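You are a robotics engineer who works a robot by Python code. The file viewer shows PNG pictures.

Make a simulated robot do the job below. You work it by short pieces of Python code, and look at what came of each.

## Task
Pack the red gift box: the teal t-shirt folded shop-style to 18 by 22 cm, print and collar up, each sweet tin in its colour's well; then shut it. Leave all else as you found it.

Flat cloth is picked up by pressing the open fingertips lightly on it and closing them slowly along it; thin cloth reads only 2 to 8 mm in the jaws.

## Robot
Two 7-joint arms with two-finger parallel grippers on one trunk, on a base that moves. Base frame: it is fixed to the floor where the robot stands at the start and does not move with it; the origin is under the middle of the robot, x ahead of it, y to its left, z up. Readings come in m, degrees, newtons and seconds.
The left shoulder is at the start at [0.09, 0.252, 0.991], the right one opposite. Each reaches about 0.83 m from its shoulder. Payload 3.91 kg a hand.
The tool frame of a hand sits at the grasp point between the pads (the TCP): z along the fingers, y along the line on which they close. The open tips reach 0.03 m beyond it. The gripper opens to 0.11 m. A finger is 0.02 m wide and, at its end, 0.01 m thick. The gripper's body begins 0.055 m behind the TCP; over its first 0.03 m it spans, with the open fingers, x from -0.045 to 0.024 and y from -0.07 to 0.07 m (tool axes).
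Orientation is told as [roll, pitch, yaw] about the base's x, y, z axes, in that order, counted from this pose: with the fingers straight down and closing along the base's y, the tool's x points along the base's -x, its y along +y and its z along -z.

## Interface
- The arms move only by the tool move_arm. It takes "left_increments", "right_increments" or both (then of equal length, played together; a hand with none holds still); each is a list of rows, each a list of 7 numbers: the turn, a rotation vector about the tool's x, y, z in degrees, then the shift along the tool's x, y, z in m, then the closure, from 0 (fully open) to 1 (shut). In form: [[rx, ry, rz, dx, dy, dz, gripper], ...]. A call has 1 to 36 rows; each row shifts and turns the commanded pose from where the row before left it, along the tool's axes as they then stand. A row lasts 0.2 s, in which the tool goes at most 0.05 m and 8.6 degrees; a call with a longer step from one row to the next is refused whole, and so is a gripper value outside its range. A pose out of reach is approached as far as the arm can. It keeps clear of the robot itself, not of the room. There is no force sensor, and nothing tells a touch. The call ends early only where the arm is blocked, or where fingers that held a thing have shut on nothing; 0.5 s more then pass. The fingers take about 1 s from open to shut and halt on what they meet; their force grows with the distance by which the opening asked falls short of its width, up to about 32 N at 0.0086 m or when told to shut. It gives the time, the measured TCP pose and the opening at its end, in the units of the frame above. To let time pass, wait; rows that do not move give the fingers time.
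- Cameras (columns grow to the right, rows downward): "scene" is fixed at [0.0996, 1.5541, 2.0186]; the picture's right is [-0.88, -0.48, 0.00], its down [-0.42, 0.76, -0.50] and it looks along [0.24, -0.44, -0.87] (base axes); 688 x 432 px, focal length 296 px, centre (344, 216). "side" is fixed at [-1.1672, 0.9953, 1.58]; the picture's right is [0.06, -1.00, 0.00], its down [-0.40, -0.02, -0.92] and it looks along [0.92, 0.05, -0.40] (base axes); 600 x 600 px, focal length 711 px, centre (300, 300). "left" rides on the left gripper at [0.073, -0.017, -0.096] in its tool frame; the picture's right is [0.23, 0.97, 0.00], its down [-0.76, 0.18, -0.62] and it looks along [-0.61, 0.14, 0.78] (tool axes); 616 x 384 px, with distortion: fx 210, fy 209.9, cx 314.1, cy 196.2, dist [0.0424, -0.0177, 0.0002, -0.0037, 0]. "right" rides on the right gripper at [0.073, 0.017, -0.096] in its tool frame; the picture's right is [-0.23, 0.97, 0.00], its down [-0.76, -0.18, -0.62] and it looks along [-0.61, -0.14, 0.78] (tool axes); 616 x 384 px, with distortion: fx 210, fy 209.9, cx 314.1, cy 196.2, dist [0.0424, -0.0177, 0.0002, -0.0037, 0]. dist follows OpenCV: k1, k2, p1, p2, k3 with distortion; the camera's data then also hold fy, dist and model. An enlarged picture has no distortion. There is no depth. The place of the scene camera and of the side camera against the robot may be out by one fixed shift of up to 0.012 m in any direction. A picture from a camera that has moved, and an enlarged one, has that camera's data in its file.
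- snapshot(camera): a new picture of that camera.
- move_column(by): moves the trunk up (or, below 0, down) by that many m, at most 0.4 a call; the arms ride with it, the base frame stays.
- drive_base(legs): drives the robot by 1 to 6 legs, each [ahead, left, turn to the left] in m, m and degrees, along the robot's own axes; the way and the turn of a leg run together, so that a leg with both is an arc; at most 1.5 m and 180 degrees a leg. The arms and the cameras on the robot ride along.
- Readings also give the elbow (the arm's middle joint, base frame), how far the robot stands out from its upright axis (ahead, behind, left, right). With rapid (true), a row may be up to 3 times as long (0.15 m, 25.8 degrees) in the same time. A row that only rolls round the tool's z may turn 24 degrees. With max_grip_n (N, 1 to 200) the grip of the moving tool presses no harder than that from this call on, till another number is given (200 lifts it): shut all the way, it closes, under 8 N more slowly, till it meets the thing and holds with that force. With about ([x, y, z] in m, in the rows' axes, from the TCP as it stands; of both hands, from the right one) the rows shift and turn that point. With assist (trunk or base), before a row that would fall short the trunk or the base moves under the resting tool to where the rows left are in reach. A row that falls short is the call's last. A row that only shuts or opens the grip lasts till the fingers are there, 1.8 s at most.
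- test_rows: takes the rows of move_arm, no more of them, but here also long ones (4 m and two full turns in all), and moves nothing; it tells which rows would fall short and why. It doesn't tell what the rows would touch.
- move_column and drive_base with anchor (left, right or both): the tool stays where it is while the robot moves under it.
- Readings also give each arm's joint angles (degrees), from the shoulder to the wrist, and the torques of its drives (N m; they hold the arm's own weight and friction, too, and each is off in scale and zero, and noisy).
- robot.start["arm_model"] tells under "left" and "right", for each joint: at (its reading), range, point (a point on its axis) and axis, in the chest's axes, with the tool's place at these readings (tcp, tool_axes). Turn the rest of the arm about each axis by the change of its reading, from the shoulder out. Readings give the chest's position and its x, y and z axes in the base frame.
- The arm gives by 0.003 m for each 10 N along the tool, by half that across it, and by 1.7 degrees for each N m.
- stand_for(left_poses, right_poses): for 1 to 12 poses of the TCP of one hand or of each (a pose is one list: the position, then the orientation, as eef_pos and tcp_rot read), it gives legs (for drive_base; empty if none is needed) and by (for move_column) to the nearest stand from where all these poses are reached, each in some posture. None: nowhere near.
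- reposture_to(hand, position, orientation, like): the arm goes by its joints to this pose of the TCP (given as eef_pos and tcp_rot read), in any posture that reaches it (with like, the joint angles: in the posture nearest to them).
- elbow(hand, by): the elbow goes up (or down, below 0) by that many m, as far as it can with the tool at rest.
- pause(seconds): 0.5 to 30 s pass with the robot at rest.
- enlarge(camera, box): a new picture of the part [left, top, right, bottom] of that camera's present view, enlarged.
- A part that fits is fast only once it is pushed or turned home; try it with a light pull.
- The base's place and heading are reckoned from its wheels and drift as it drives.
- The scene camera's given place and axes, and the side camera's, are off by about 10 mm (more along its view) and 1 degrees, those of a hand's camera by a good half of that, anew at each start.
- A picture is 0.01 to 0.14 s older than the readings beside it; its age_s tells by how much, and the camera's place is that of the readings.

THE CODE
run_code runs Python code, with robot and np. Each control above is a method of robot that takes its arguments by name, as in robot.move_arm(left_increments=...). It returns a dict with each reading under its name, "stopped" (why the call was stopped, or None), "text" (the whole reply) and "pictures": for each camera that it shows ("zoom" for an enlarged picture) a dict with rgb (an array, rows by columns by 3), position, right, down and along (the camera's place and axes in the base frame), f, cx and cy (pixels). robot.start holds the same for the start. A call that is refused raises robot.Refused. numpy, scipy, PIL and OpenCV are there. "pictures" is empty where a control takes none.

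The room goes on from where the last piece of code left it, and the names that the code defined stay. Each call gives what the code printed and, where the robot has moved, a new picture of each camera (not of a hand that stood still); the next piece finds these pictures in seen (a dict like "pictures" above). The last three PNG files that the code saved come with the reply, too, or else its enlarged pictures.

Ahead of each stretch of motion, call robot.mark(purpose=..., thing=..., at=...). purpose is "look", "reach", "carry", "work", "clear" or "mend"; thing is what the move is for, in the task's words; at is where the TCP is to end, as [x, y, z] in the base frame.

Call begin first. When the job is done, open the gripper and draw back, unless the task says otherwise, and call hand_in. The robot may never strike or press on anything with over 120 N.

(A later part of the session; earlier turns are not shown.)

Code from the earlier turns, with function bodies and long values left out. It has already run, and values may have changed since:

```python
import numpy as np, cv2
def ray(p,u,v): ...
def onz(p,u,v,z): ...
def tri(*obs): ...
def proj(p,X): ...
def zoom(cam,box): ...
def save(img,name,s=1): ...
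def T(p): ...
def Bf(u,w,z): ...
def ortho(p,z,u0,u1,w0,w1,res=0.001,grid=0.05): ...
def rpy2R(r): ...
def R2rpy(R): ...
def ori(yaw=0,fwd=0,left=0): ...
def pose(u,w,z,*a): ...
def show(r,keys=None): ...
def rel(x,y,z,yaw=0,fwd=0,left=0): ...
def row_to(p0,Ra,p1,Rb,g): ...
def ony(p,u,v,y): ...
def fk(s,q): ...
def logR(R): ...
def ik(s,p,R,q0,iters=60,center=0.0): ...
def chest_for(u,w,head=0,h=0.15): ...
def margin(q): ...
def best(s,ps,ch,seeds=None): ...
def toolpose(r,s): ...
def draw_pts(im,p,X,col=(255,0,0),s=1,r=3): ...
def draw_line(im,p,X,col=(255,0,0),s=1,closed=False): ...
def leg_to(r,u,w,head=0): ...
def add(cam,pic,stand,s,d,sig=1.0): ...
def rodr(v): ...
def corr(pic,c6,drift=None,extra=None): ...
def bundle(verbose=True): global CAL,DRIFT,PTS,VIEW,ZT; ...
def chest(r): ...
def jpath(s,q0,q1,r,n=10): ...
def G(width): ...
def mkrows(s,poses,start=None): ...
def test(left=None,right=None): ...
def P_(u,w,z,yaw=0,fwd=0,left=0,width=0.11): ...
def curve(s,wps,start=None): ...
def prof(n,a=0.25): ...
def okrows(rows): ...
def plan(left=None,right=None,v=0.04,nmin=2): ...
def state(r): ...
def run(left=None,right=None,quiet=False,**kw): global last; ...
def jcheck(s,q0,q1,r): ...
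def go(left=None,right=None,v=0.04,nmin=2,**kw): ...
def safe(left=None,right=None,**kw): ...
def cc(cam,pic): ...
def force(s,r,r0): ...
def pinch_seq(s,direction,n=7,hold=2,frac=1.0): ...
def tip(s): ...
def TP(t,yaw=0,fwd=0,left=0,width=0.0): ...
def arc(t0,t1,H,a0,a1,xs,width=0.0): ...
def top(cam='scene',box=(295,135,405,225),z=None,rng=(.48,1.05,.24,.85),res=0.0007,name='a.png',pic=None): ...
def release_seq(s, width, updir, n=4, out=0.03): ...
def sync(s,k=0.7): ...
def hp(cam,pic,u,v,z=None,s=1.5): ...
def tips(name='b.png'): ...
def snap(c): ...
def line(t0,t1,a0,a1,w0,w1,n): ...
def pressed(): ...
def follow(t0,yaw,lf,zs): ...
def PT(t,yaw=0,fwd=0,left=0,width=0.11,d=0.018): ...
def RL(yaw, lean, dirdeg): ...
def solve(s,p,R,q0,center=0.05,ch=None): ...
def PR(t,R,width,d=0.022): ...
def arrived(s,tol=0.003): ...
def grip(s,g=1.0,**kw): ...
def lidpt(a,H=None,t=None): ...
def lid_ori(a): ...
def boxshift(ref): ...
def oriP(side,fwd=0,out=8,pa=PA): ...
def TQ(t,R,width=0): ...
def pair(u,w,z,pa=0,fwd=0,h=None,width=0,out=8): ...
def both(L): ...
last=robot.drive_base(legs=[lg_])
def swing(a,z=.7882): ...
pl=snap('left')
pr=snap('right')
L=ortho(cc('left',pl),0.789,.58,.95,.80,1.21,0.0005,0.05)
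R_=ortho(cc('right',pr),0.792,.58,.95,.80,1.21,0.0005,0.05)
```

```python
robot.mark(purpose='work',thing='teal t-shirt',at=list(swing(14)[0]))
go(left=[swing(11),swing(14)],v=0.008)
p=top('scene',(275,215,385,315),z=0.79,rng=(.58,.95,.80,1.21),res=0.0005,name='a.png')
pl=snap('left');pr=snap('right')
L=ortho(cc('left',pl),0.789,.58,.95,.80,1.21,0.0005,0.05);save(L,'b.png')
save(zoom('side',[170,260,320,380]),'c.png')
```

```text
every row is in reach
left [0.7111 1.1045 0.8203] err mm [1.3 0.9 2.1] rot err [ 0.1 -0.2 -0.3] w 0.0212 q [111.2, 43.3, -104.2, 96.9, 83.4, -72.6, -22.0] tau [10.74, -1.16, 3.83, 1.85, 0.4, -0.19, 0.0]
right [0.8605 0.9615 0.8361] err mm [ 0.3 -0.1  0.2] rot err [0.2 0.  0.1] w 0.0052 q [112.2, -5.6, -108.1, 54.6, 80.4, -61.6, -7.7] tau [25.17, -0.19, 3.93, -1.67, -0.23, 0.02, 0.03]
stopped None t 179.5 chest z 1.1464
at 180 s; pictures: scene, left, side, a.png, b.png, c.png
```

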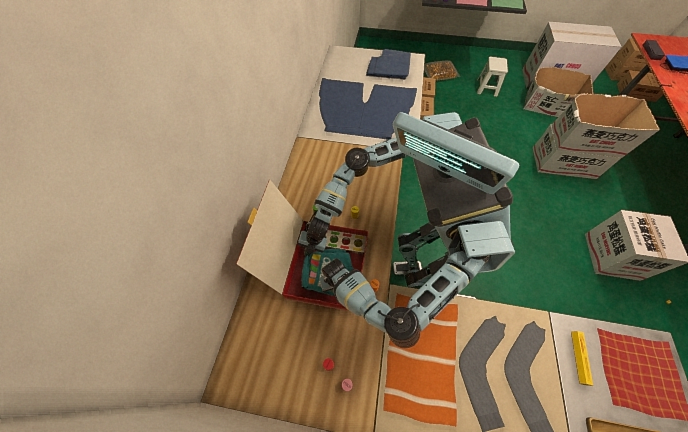

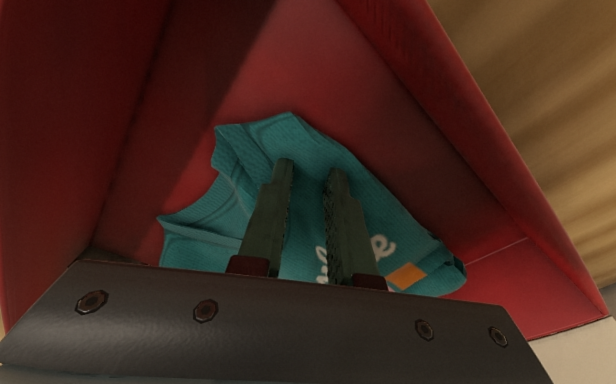

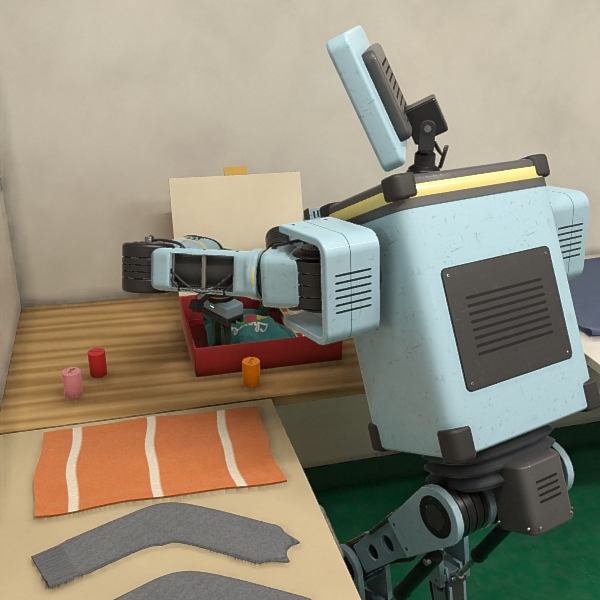

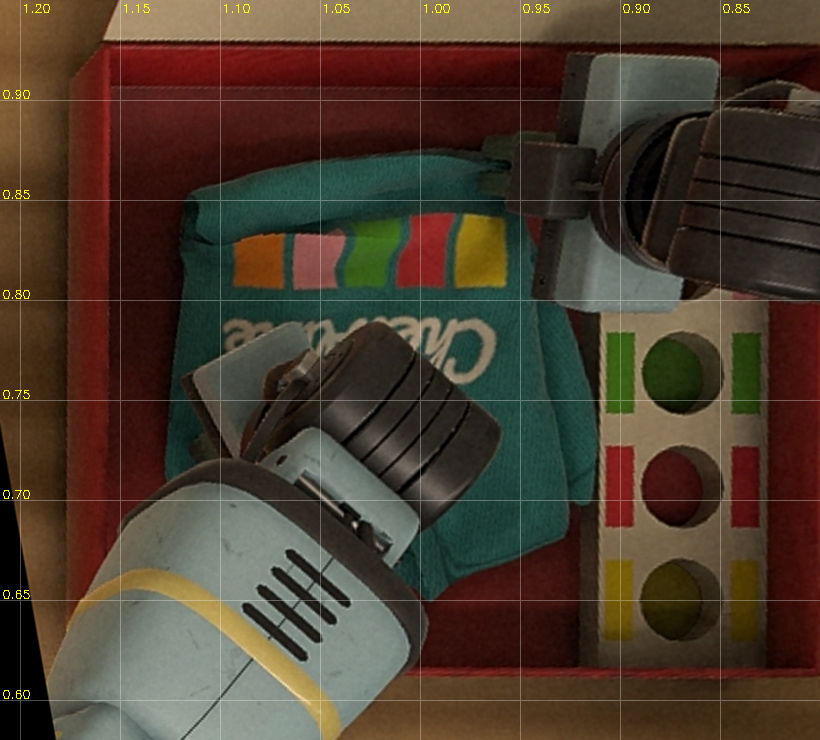

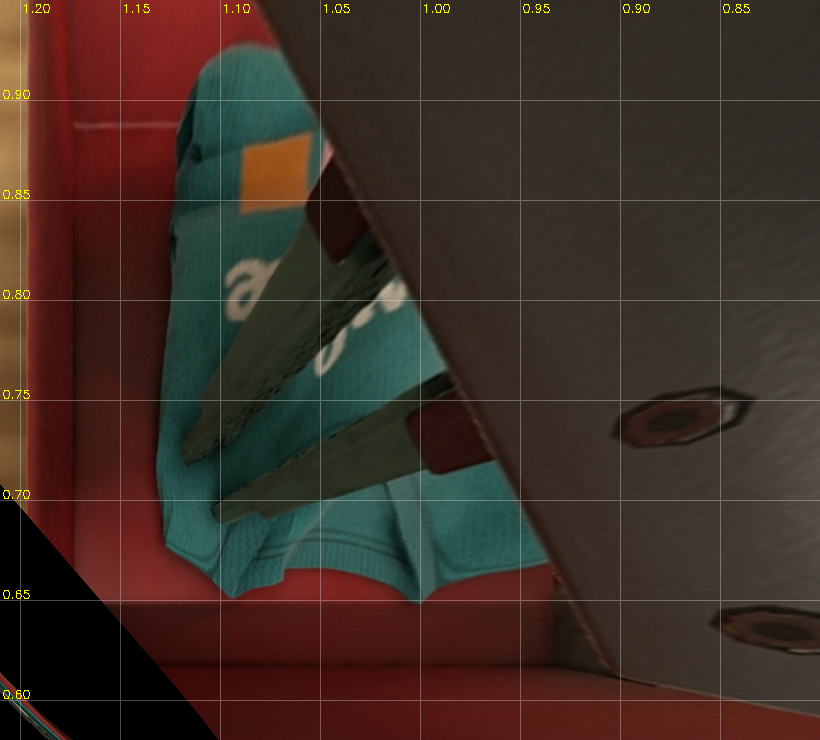

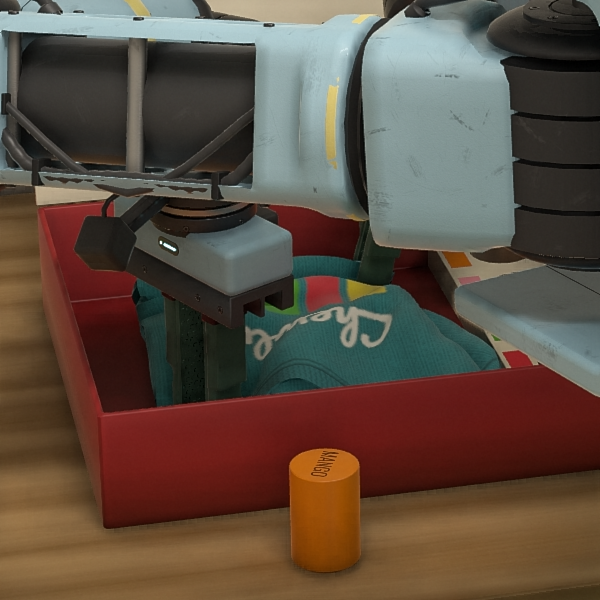

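```python
t0=tip('right');print(t0)
robot.mark(purpose='clear',thing='teal t-shirt',at=list(Bf(0.86,0.962,0.88)))
Rr=oriP('right',17,8,0)
safe(right=[TQ(t0+[0,0,-0.003],Rr,0.012),TQ(t0+[0,0,-0.004],Rr,0.022),TQ(t0+[0,0,-0.004],Rr,0.024)])
save(snap('right'),'a.png',1.5)
```

```text
[0.869  0.9656 0.8075]
every row is in reach
left [0.711  1.1043 0.8202] err mm [1.1 0.7 2. ] rot err [ 0.  -0.1 -0.3] w 0.0212 q [111.2, 43.3, -104.2, 96.9, 83.5, -72.6, -22.1] tau [10.95, -0.82, 3.36, 1.36, 0.35, 0.02, 0.04]
right [0.8607 0.9616 0.8338] err mm [ 0.5 -0.1  1.9] rot err [ 0.3 -0.1  0.1] w 0.022 q [111.9, -5.6, -108.1, 54.4, 80.1, -61.4, -7.7] tau [23.12, -0.84, 3.53, -0.28, 0.05, -0.01, 0.02]
stopped None t 180.2 chest z 1.1465
at 180 s; pictures: scene, right, side, a.png
```

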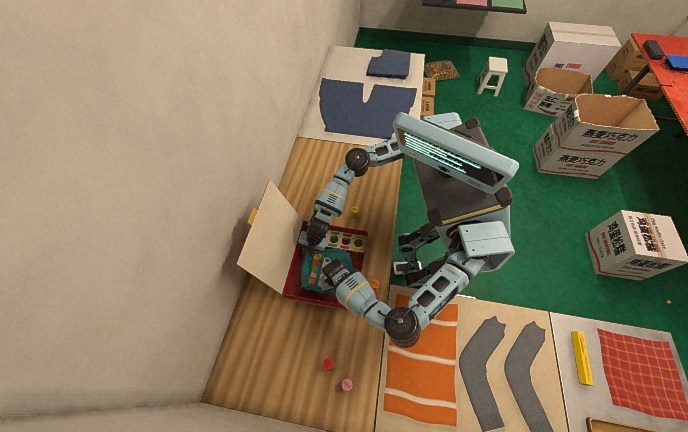

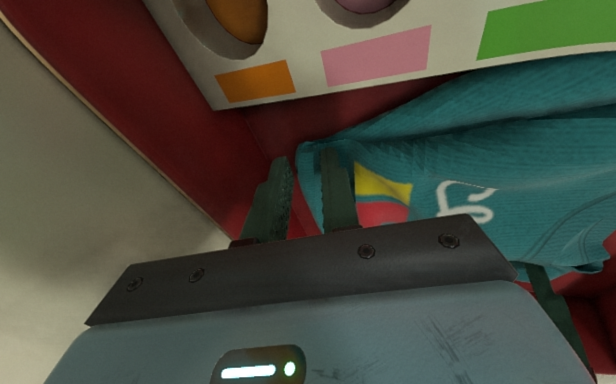

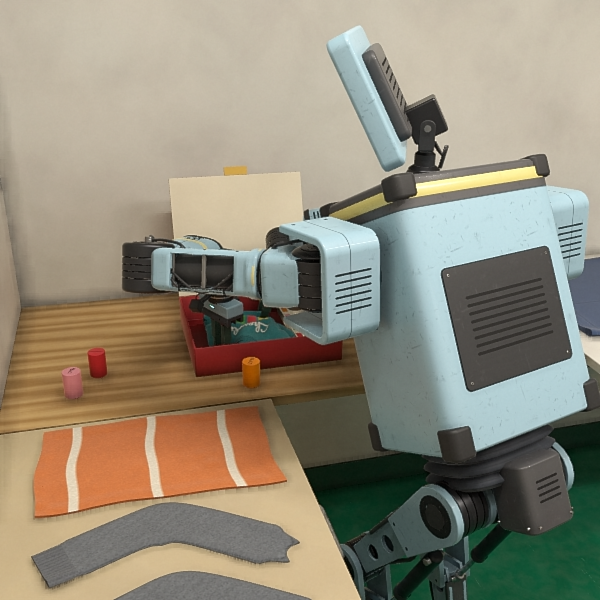

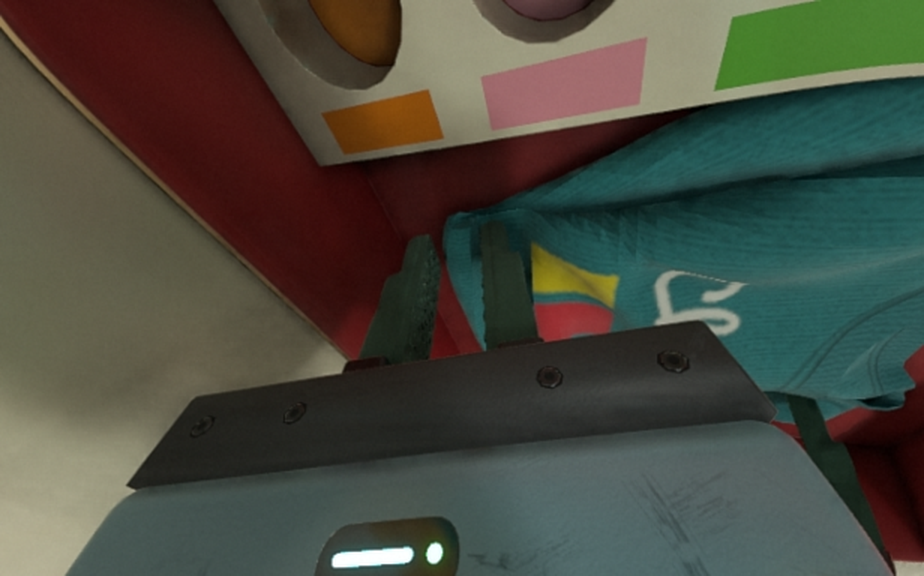

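```python
t0=tip('right')
robot.mark(purpose='reach',thing='teal t-shirt',at=list(TQ([0.745,0.925,0.86],oriP('right',5,8,0))[0]))
go(right=[TQ(t0+[-0.006,0,0.03],Rr,0.024),TQ([0.82,0.945,0.865],oriP('right',12,8,0),0.03),TQ([0.745,0.925,0.86],oriP('right',5,8,0),0.04)],v=0.03)
p=top('scene',(275,215,385,315),z=0.79,rng=(.58,.95,.80,1.21),res=0.0005,name='a.png')
pr=snap('right');save(pr,'b.png',1.5)
save(zoom('side',[170,260,320,380]),'c.png')
```

```text
every row is in reach
left [0.7111 1.1044 0.8202] err mm [1.2 0.8 2. ] rot err [-0.  -0.1 -0.3] w 0.0214 q [111.5, 43.4, -104.1, 97.1, 83.6, -72.8, -22.0] tau [11.54, -1.24, 3.86, 2.23, 0.31, -0.01, -0.03]
right [0.7426 0.9207 0.8895] err mm [ 0.2 -0.1 -0.1] rot err [ 0.2 -0.3 -0. ] w 0.0385 q [119.7, 6.7, -103.6, 88.1, 86.8, -69.3, 7.9] tau [23.02, -0.2, 5.59, -0.98, -0.04, -0.01, -0.05]
stopped None t 182.4 chest z 1.1447
at 182 s; pictures: scene, right, side, a.png, b.png, c.png
```

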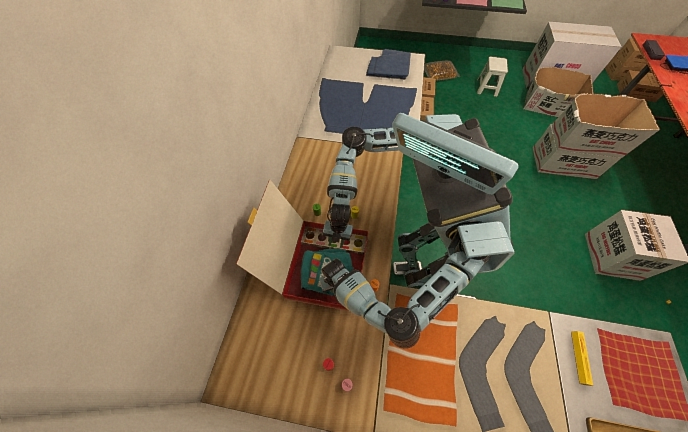

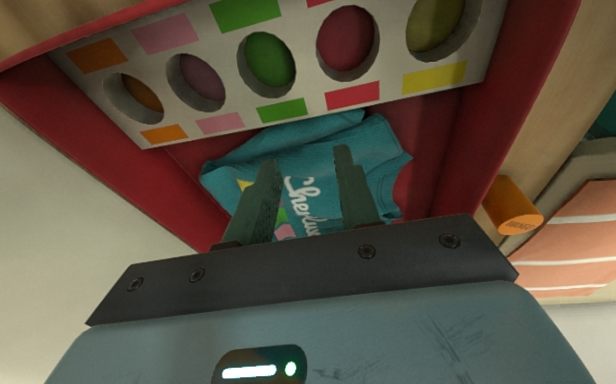

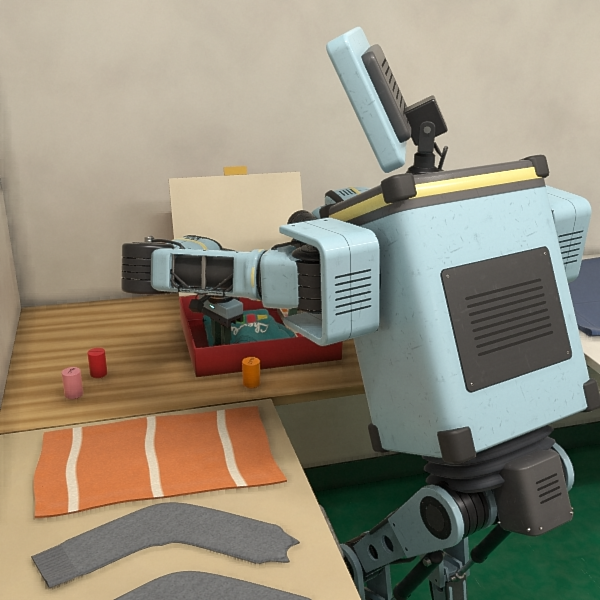

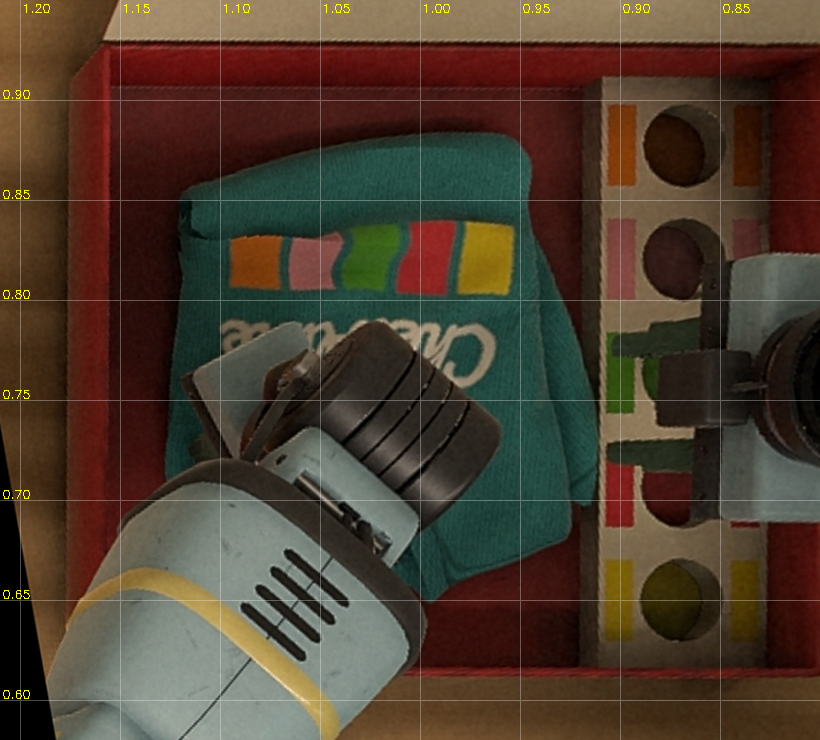

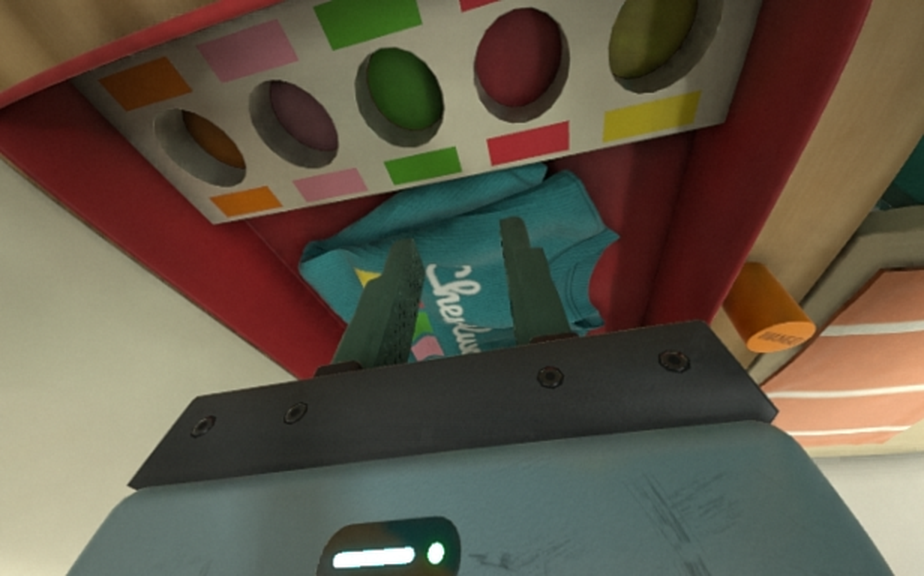

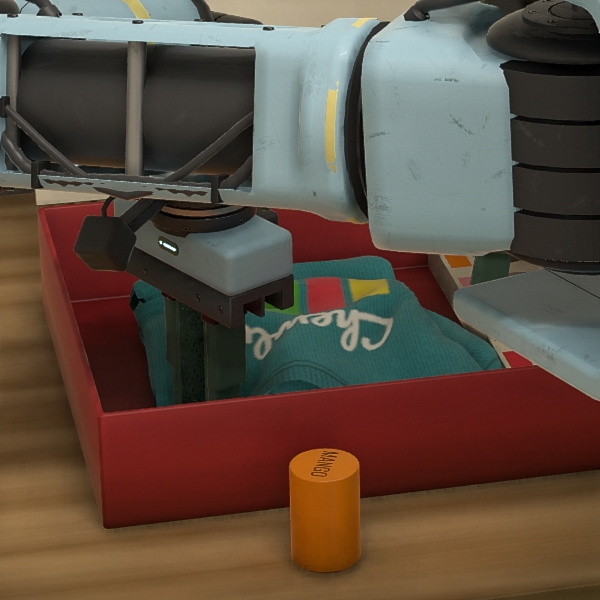

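```python
c=cc('right',pr)
save(ortho(c,0.808,.58,.95,.80,1.12,0.0005,0.05),'a.png')
save(ortho(c,0.791,.58,.95,.80,1.12,0.0005,0.05),'b.png')
save(zoom('right',[190,90,420,230]),'c.png')
print(c['position'],T(c['position']))
```

```text
[0.4009 1.0221 0.9744] [0.7118 0.8359 0.9744]
at 182 s; pictures: a.png, b.png, c.png
```

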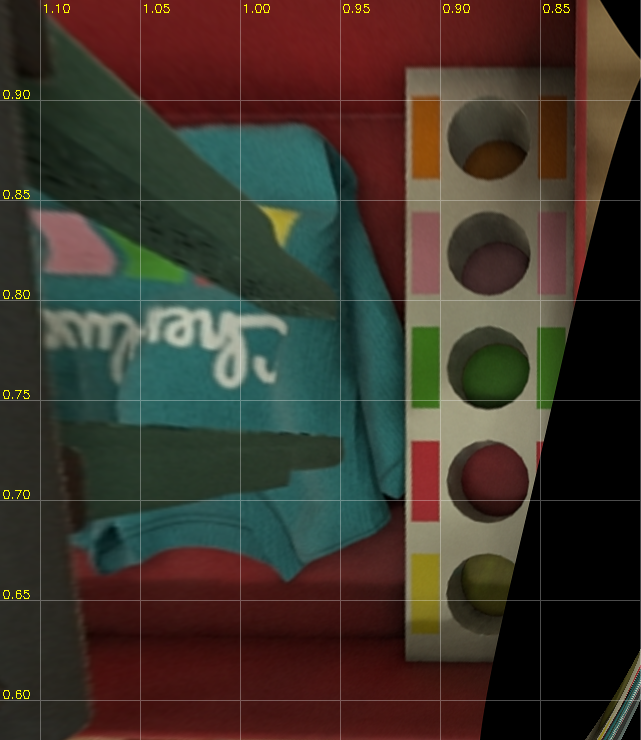

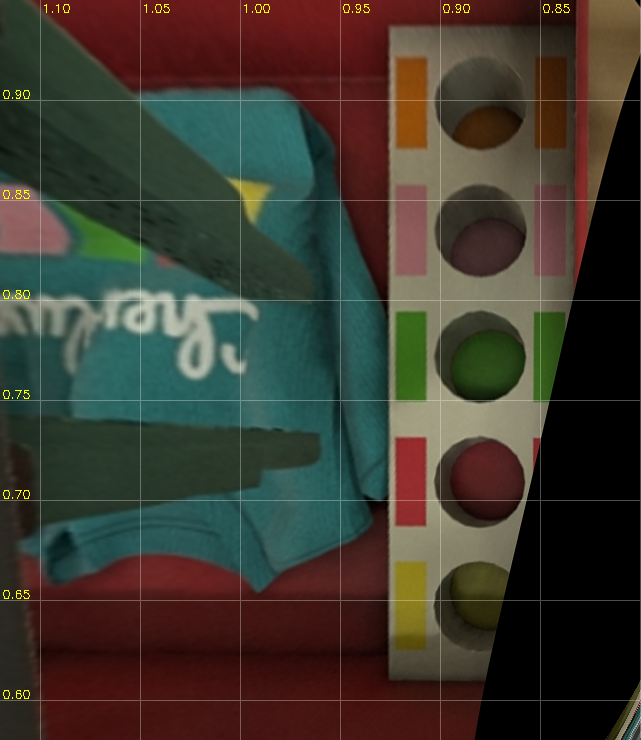

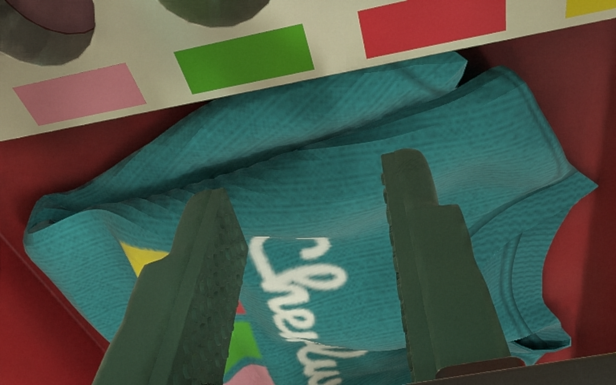

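```python
Rk=oriP('right',0,3,0)
robot.mark(purpose='reach',thing='teal t-shirt',at=list(TQ([0.733,0.9295,0.797],Rk)[0]))
r0=last
go(right=[TQ([0.735,0.9295,0.835],Rk,0.026),TQ([0.733,0.9295,0.816],Rk,0.026)],v=0.02)
pr=snap('right');save(zoom('right',[190,60,430,220]),'a.png',1.5)
p=top('scene',(285,235,365,310),z=0.81,rng=(.62,.85,.82,1.05),res=0.0004,name='b.png')
```

```text
every row is in reach
left [0.7111 1.1044 0.8202] err mm [1.2 0.8 2. ] rot err [-0.  -0.1 -0.3] w 0.0214 q [111.5, 43.4, -104.1, 97.1, 83.6, -72.8, -22.0] tau [10.85, -0.66, 3.7, 1.43, 0.28, 0.04, -0.02]
right [0.7335 0.9278 0.8457] err mm [ 0.5 -0.1 -0.3] rot err [-0.1 -0.1 -0.1] w 0.0256 q [114.4, 1.6, -104.5, 79.0, 90.1, -72.3, 2.7] tau [23.48, -0.36, 5.39, -0.29, -0.07, 0.06, -0.03]
stopped None t 183.5 chest z 1.1447
at 184 s; pictures: scene, right, side, a.png, b.png
```

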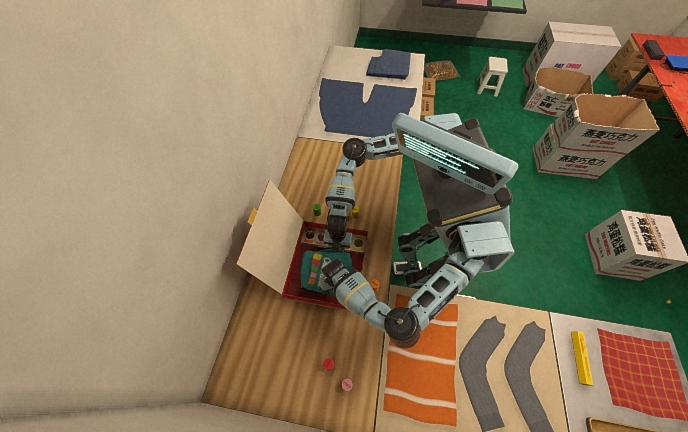

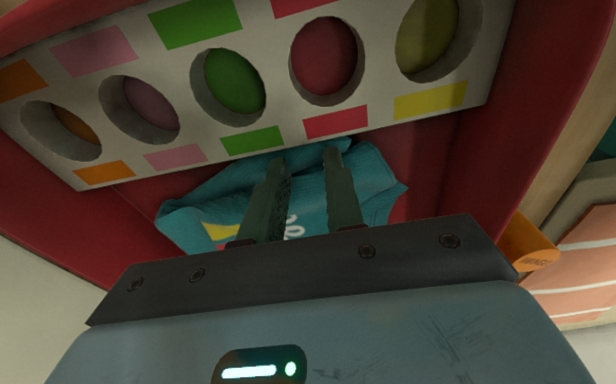

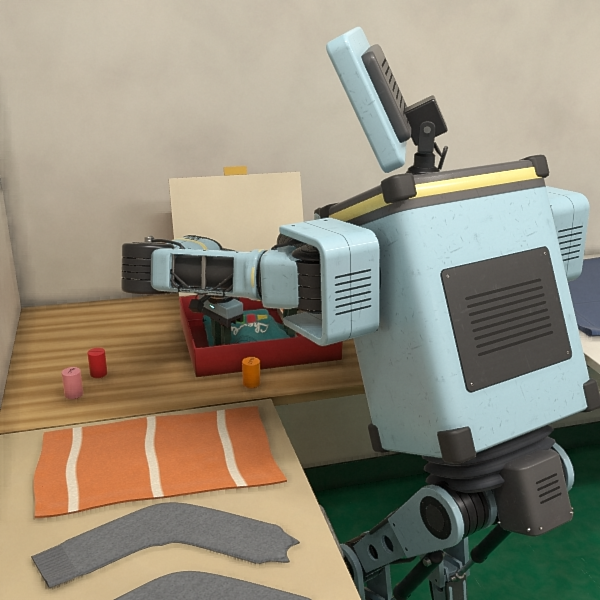

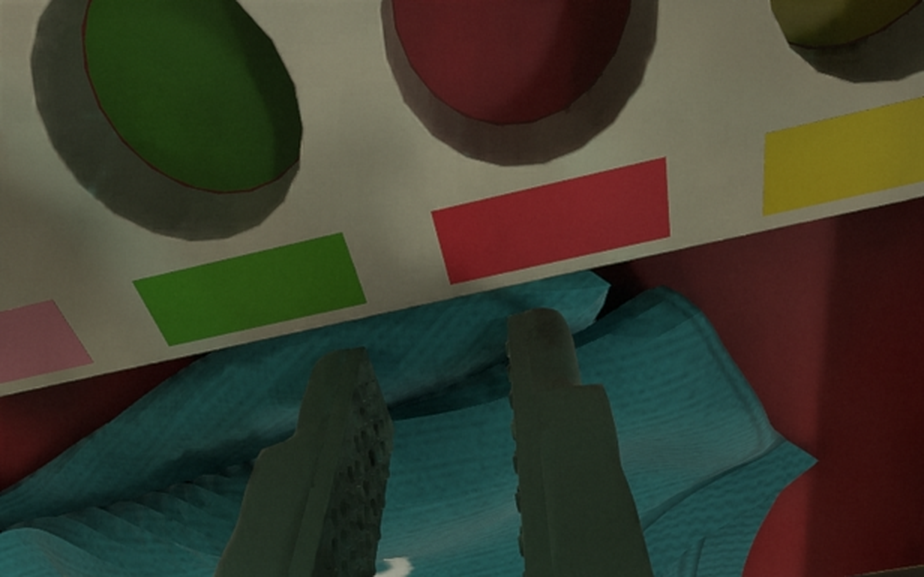

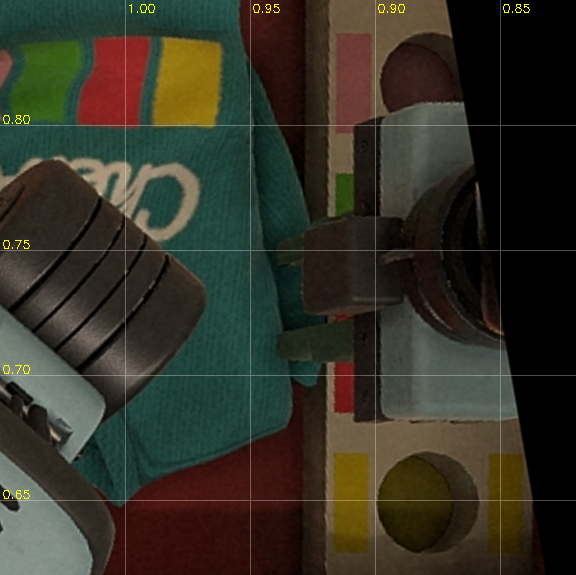

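```python
z=zoom('right',[190,60,430,220])
print(hp('right',z,535,309,z=0.816),hp('right',z,345,349,z=0.816))
for zz in(0.810,0.812,0.814):print(hp('right',z,535,277,z=zz),hp('right',z,345,318,z=zz), hp('right',z,450,283,z=zz),hp('right',z,669,237,z=zz),hp('right',z,170,345,z=zz))
```

```text
[0.7148 0.92   0.816 ] [0.7508 0.9201 0.816 ]
[0.7139 0.9169 0.81  ] [0.7505 0.9169 0.81  ] [0.7293 0.9145 0.81  ] [0.6895 0.9149 0.81  ] [0.7855 0.9147 0.81  ]
[0.7138 0.916  0.812 ] [0.7499 0.9159 0.812 ] [0.729  0.9136 0.812 ] [0.6898 0.9139 0.812 ] [0.7844 0.9137 0.812 ]
[0.7138 0.915  0.814 ] [0.7493 0.9149 0.814 ] [0.7288 0.9126 0.814 ] [0.6902 0.913  0.814 ] [0.7833 0.9128 0.814 ]
at 184 s; pictures: 344_zoom.png
```

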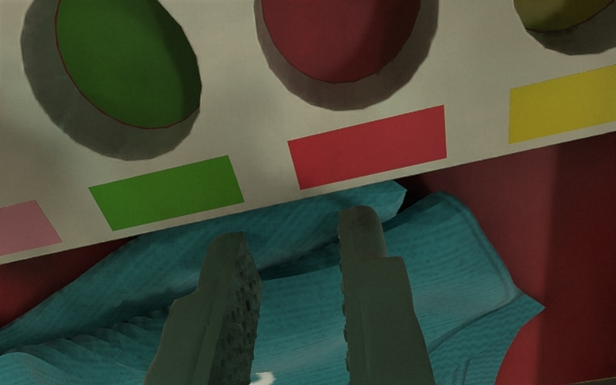

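```python
go(right=[TQ([0.731,0.9295,0.7945],Rk,0.026)],v=0.008)
save(zoom('right',[190,60,430,220]),'a.png',1.5)
```

```text
every row is in reach
left [0.7111 1.1043 0.8203] err mm [1.2 0.7 2.1] rot err [-0.  -0.1 -0.3] w 0.0214 q [111.5, 43.4, -104.1, 97.1, 83.6, -72.8, -22.0] tau [11.31, -0.84, 3.63, 1.51, 0.26, 0.04, 0.07]
right [0.7318 0.9279 0.8257] err mm [ 0.8 -0.   1.2] rot err [-0.  -0.1 -0.2] w 0.0256 q [113.0, 1.1, -106.4, 78.1, 89.3, -70.2, 2.8] tau [21.3, -0.97, 4.63, -0.25, -0.03, 0.04, -0.02]
stopped None t 185.3 chest z 1.1449
at 185 s; pictures: scene, right, side, a.png
```

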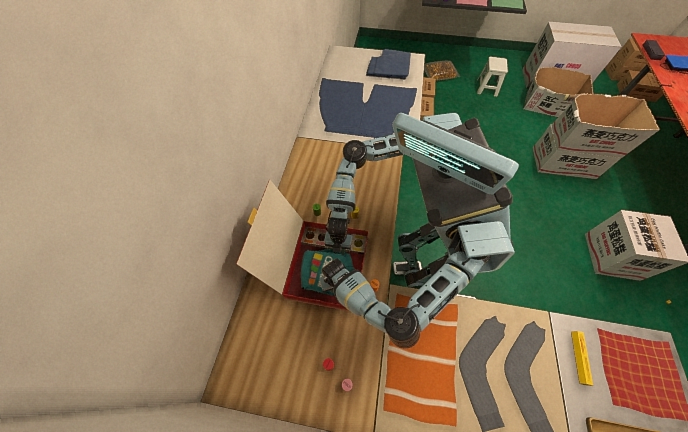

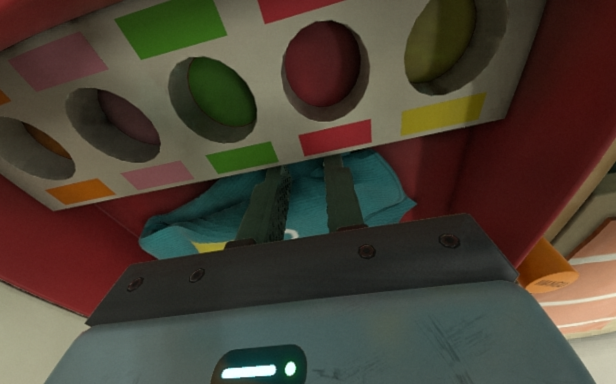

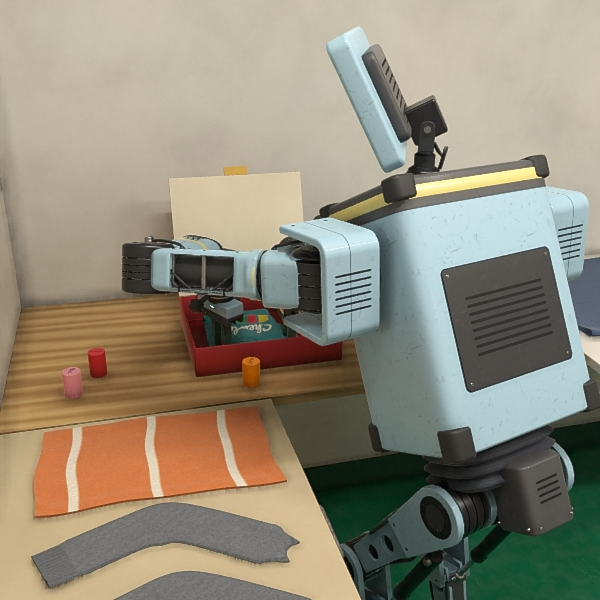

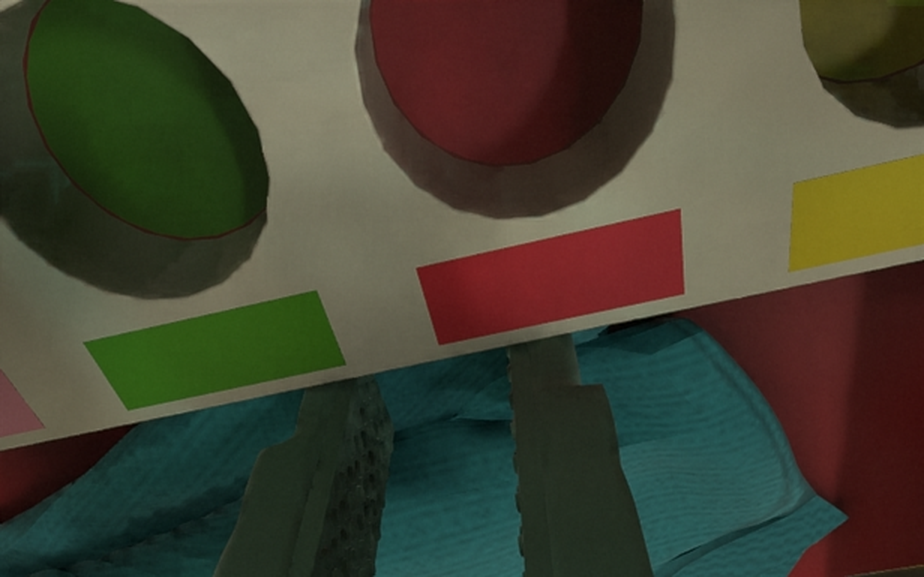

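```python
robot.mark(purpose='work',thing='teal t-shirt',at=list(TQ([0.728,0.955,0.794],Rk)[0]))
go(right=[TQ([0.728,0.955,0.794],Rk,0.026)],v=0.007)
save(zoom('right',[130,60,450,260]),'a.png',1.5)
p=top('scene',(275,215,385,315),z=0.795,rng=(.58,.95,.80,1.21),res=0.0005,name='b.png')
save(zoom('side',[170,260,320,380]),'c.png')
```

```text
every row is in reach
left [0.7109 1.1041 0.8202] err mm [1.  0.5 2. ] rot err [ 0.  -0.1 -0.3] w 0.0212 q [111.5, 43.4, -104.1, 97.1, 83.5, -72.8, -22.0] tau [11.02, -0.92, 3.55, 1.69, 0.41, 0.02, 0.06]
right [0.7286 0.9524 0.8253] err mm [ 0.6 -1.   1.3] rot err [-0.2 -0.1 -0.2] w 0.0256 q [111.9, -3.4, -105.5, 72.3, 89.6, -71.3, 1.4] tau [20.51, -1.32, 4.68, -0.57, 0.01, 0.31, -0.02]
stopped None t 186.8 chest z 1.1448
at 187 s; pictures: scene, right, side, a.png, b.png, c.png
```

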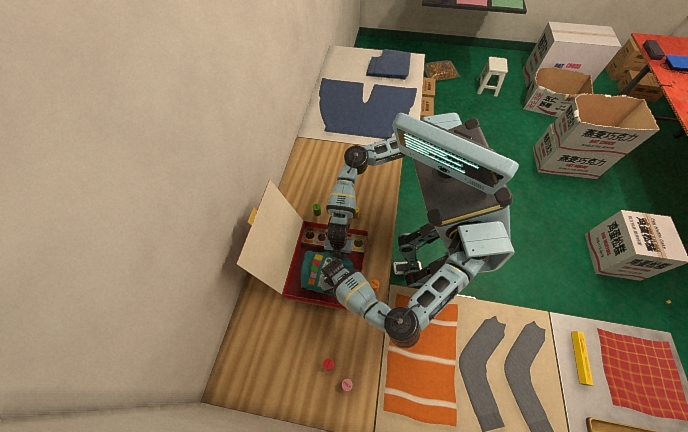

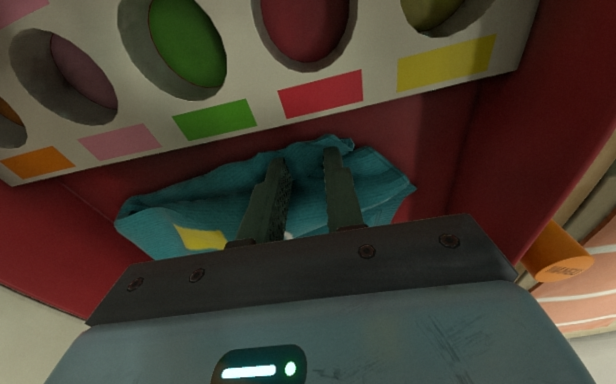

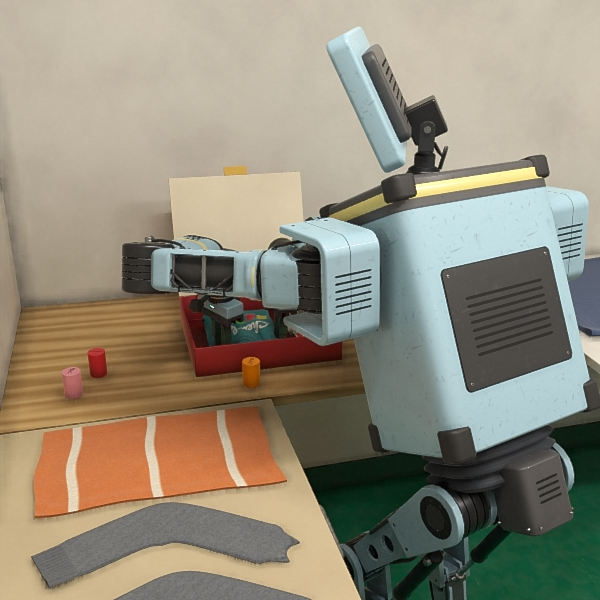

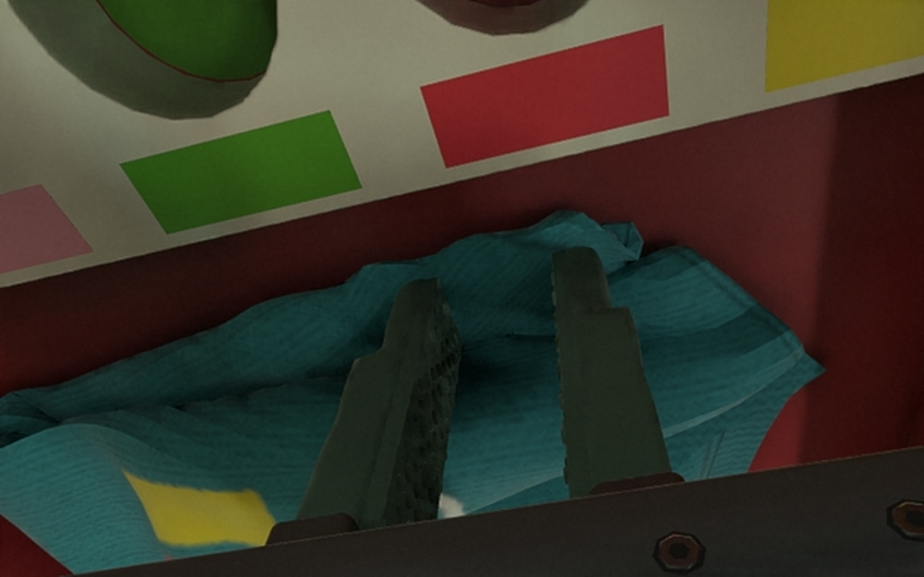

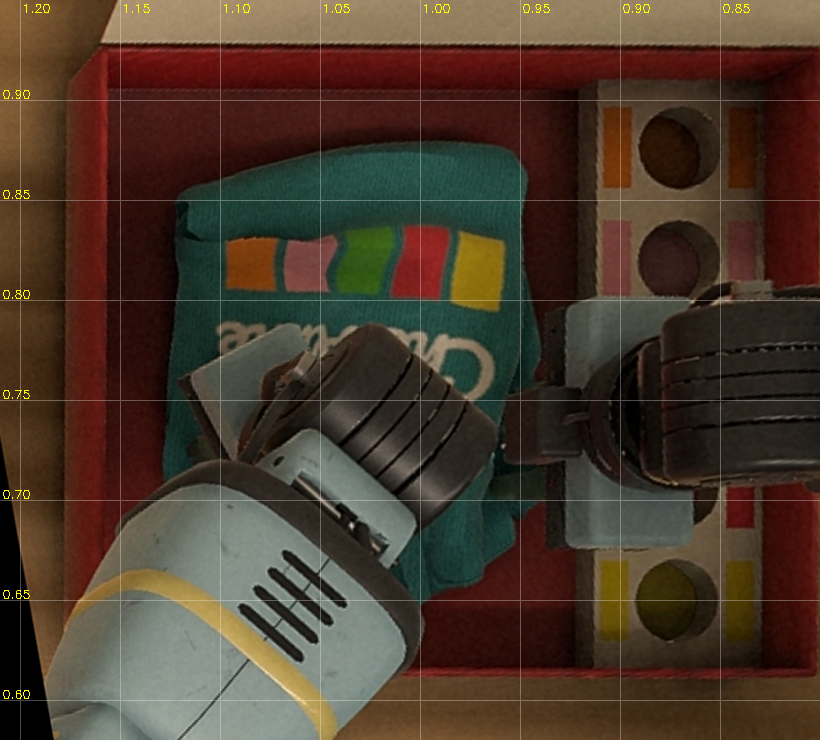

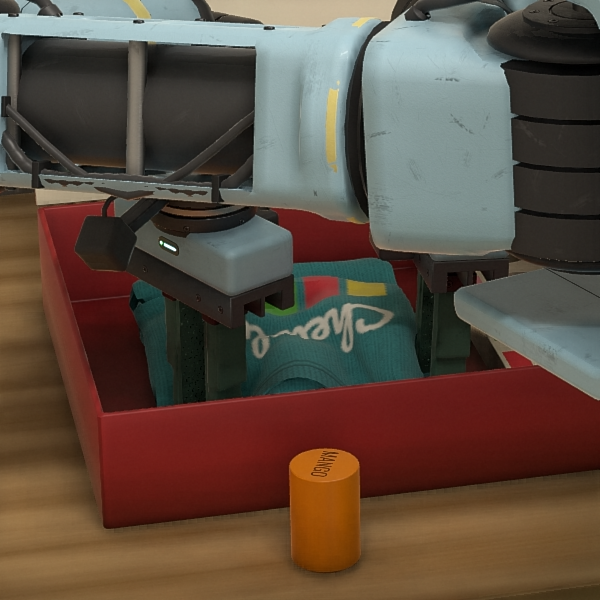

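```python
state(last);print(tip('left'),tip('right'))
pr=snap('right');c=cc('right',pr)
save(ortho(c,0.792,.58,.95,.85,1.12,0.0005,0.05),'a.png')
save(snap('left'),'b.png',1.5)
```

```text
left [0.7109 1.1041 0.8202] err mm [1.  0.5 2. ] rot err [ 0.  -0.1 -0.3] w 0.0212 q [111.5, 43.4, -104.1, 97.1, 83.5, -72.8, -22.0] tau [11.02, -0.92, 3.55, 1.69, 0.41, 0.02, 0.06]
right [0.7286 0.9524 0.8253] err mm [ 0.6 -1.   1.3] rot err [-0.2 -0.1 -0.2] w 0.0256 q [111.9, -3.4, -105.5, 72.3, 89.6, -71.3, 1.4] tau [20.51, -1.32, 4.68, -0.57, 0.01, 0.31, -0.02]
stopped None t 186.8 chest z 1.1448
[0.7099 1.1036 0.7882] [0.728 0.955 0.794]
at 187 s; pictures: a.png, b.png
```

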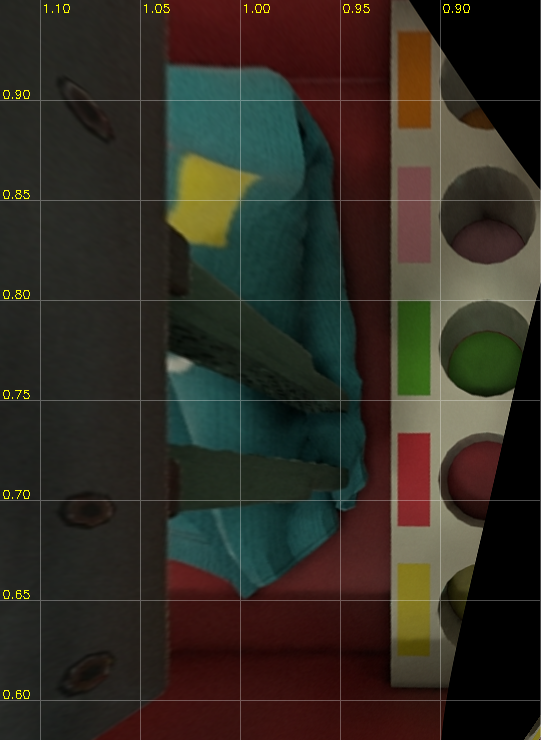

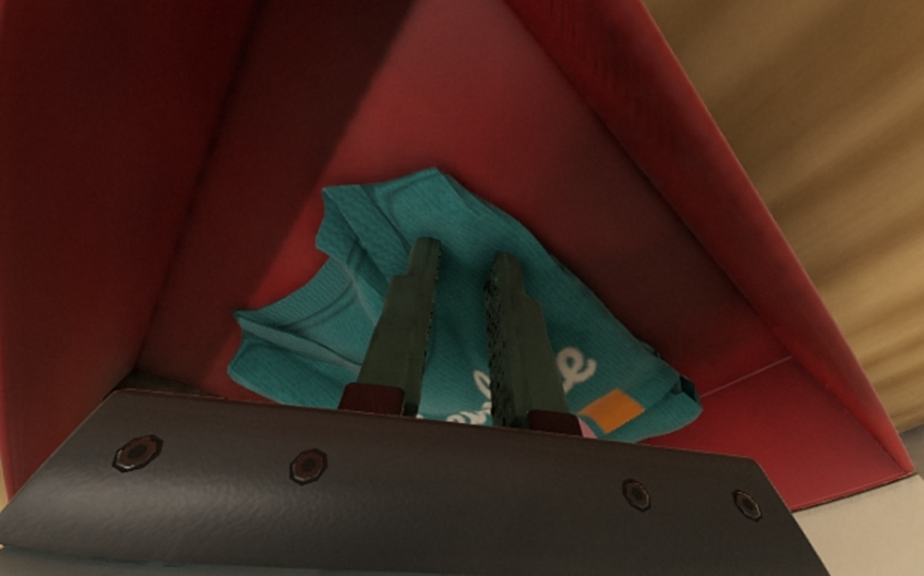

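```python
go(right=[TQ([0.728,0.962,0.794],Rk,0.026)],v=0.005)
robot.mark(purpose='clear',thing='teal t-shirt',at=list(TQ([0.728,0.935,0.87],oriP('right',4,3,0))[0]))
go(right=[TQ([0.728,0.959,0.806],Rk,0.026),TQ([0.728,0.948,0.835],Rk,0.026),TQ([0.728,0.925,0.875],oriP('right',4,3,0),0.035)],v=0.02)
save(zoom('right',[130,60,450,260]),'a.png',1.5)
p=top('scene',(275,215,385,315),z=0.795,rng=(.58,.95,.80,1.21),res=0.0005,name='b.png')
save(zoom('side',[170,260,320,380]),'c.png')
```

```text
every row is in reach
left [0.711  1.1041 0.8203] err mm [1.1 0.5 2.1] rot err [ 0.  -0.1 -0.3] w 0.0214 q [111.5, 43.4, -104.1, 97.1, 83.5, -72.8, -22.0] tau [11.09, -0.31, 3.7, 1.9, 0.35, -0.05, 0.04]
right [0.728  0.9597 0.8254] err mm [ 0.  -0.8  1.4] rot err [-0.1 -0.1 -0.2] w 0.0256 q [111.6, -4.6, -105.2, 70.5, 89.8, -71.5, 0.9] tau [20.69, -1.7, 4.47, -0.59, -0.03, 0.3, 0.0]
stopped None t 187.6 chest z 1.1448
every row is in reach
left [0.7111 1.1043 0.8201] err mm [1.2 0.7 1.9] rot err [-0.  -0.1 -0.3] w 0.0214 q [111.3, 43.3, -104.2, 97.0, 83.5, -72.6, -22.0] tau [11.19, -0.62, 3.58, 1.79, 0.27, -0.06, -0.02]
right [0.7263 0.9235 0.9047] err mm [ 0.4  0.1 -0.2] rot err [-0.1 -0.   0. ] w 0.0337 q [120.8, 3.3, -102.3, 86.2, 90.4, -75.9, 7.9] tau [23.38, 0.04, 5.46, -1.5, -0.12, 0.06, -0.01]
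stopped None t 189.3 chest z 1.1457
at 189 s; pictures: scene, right, side, a.png, b.png, c.png
```

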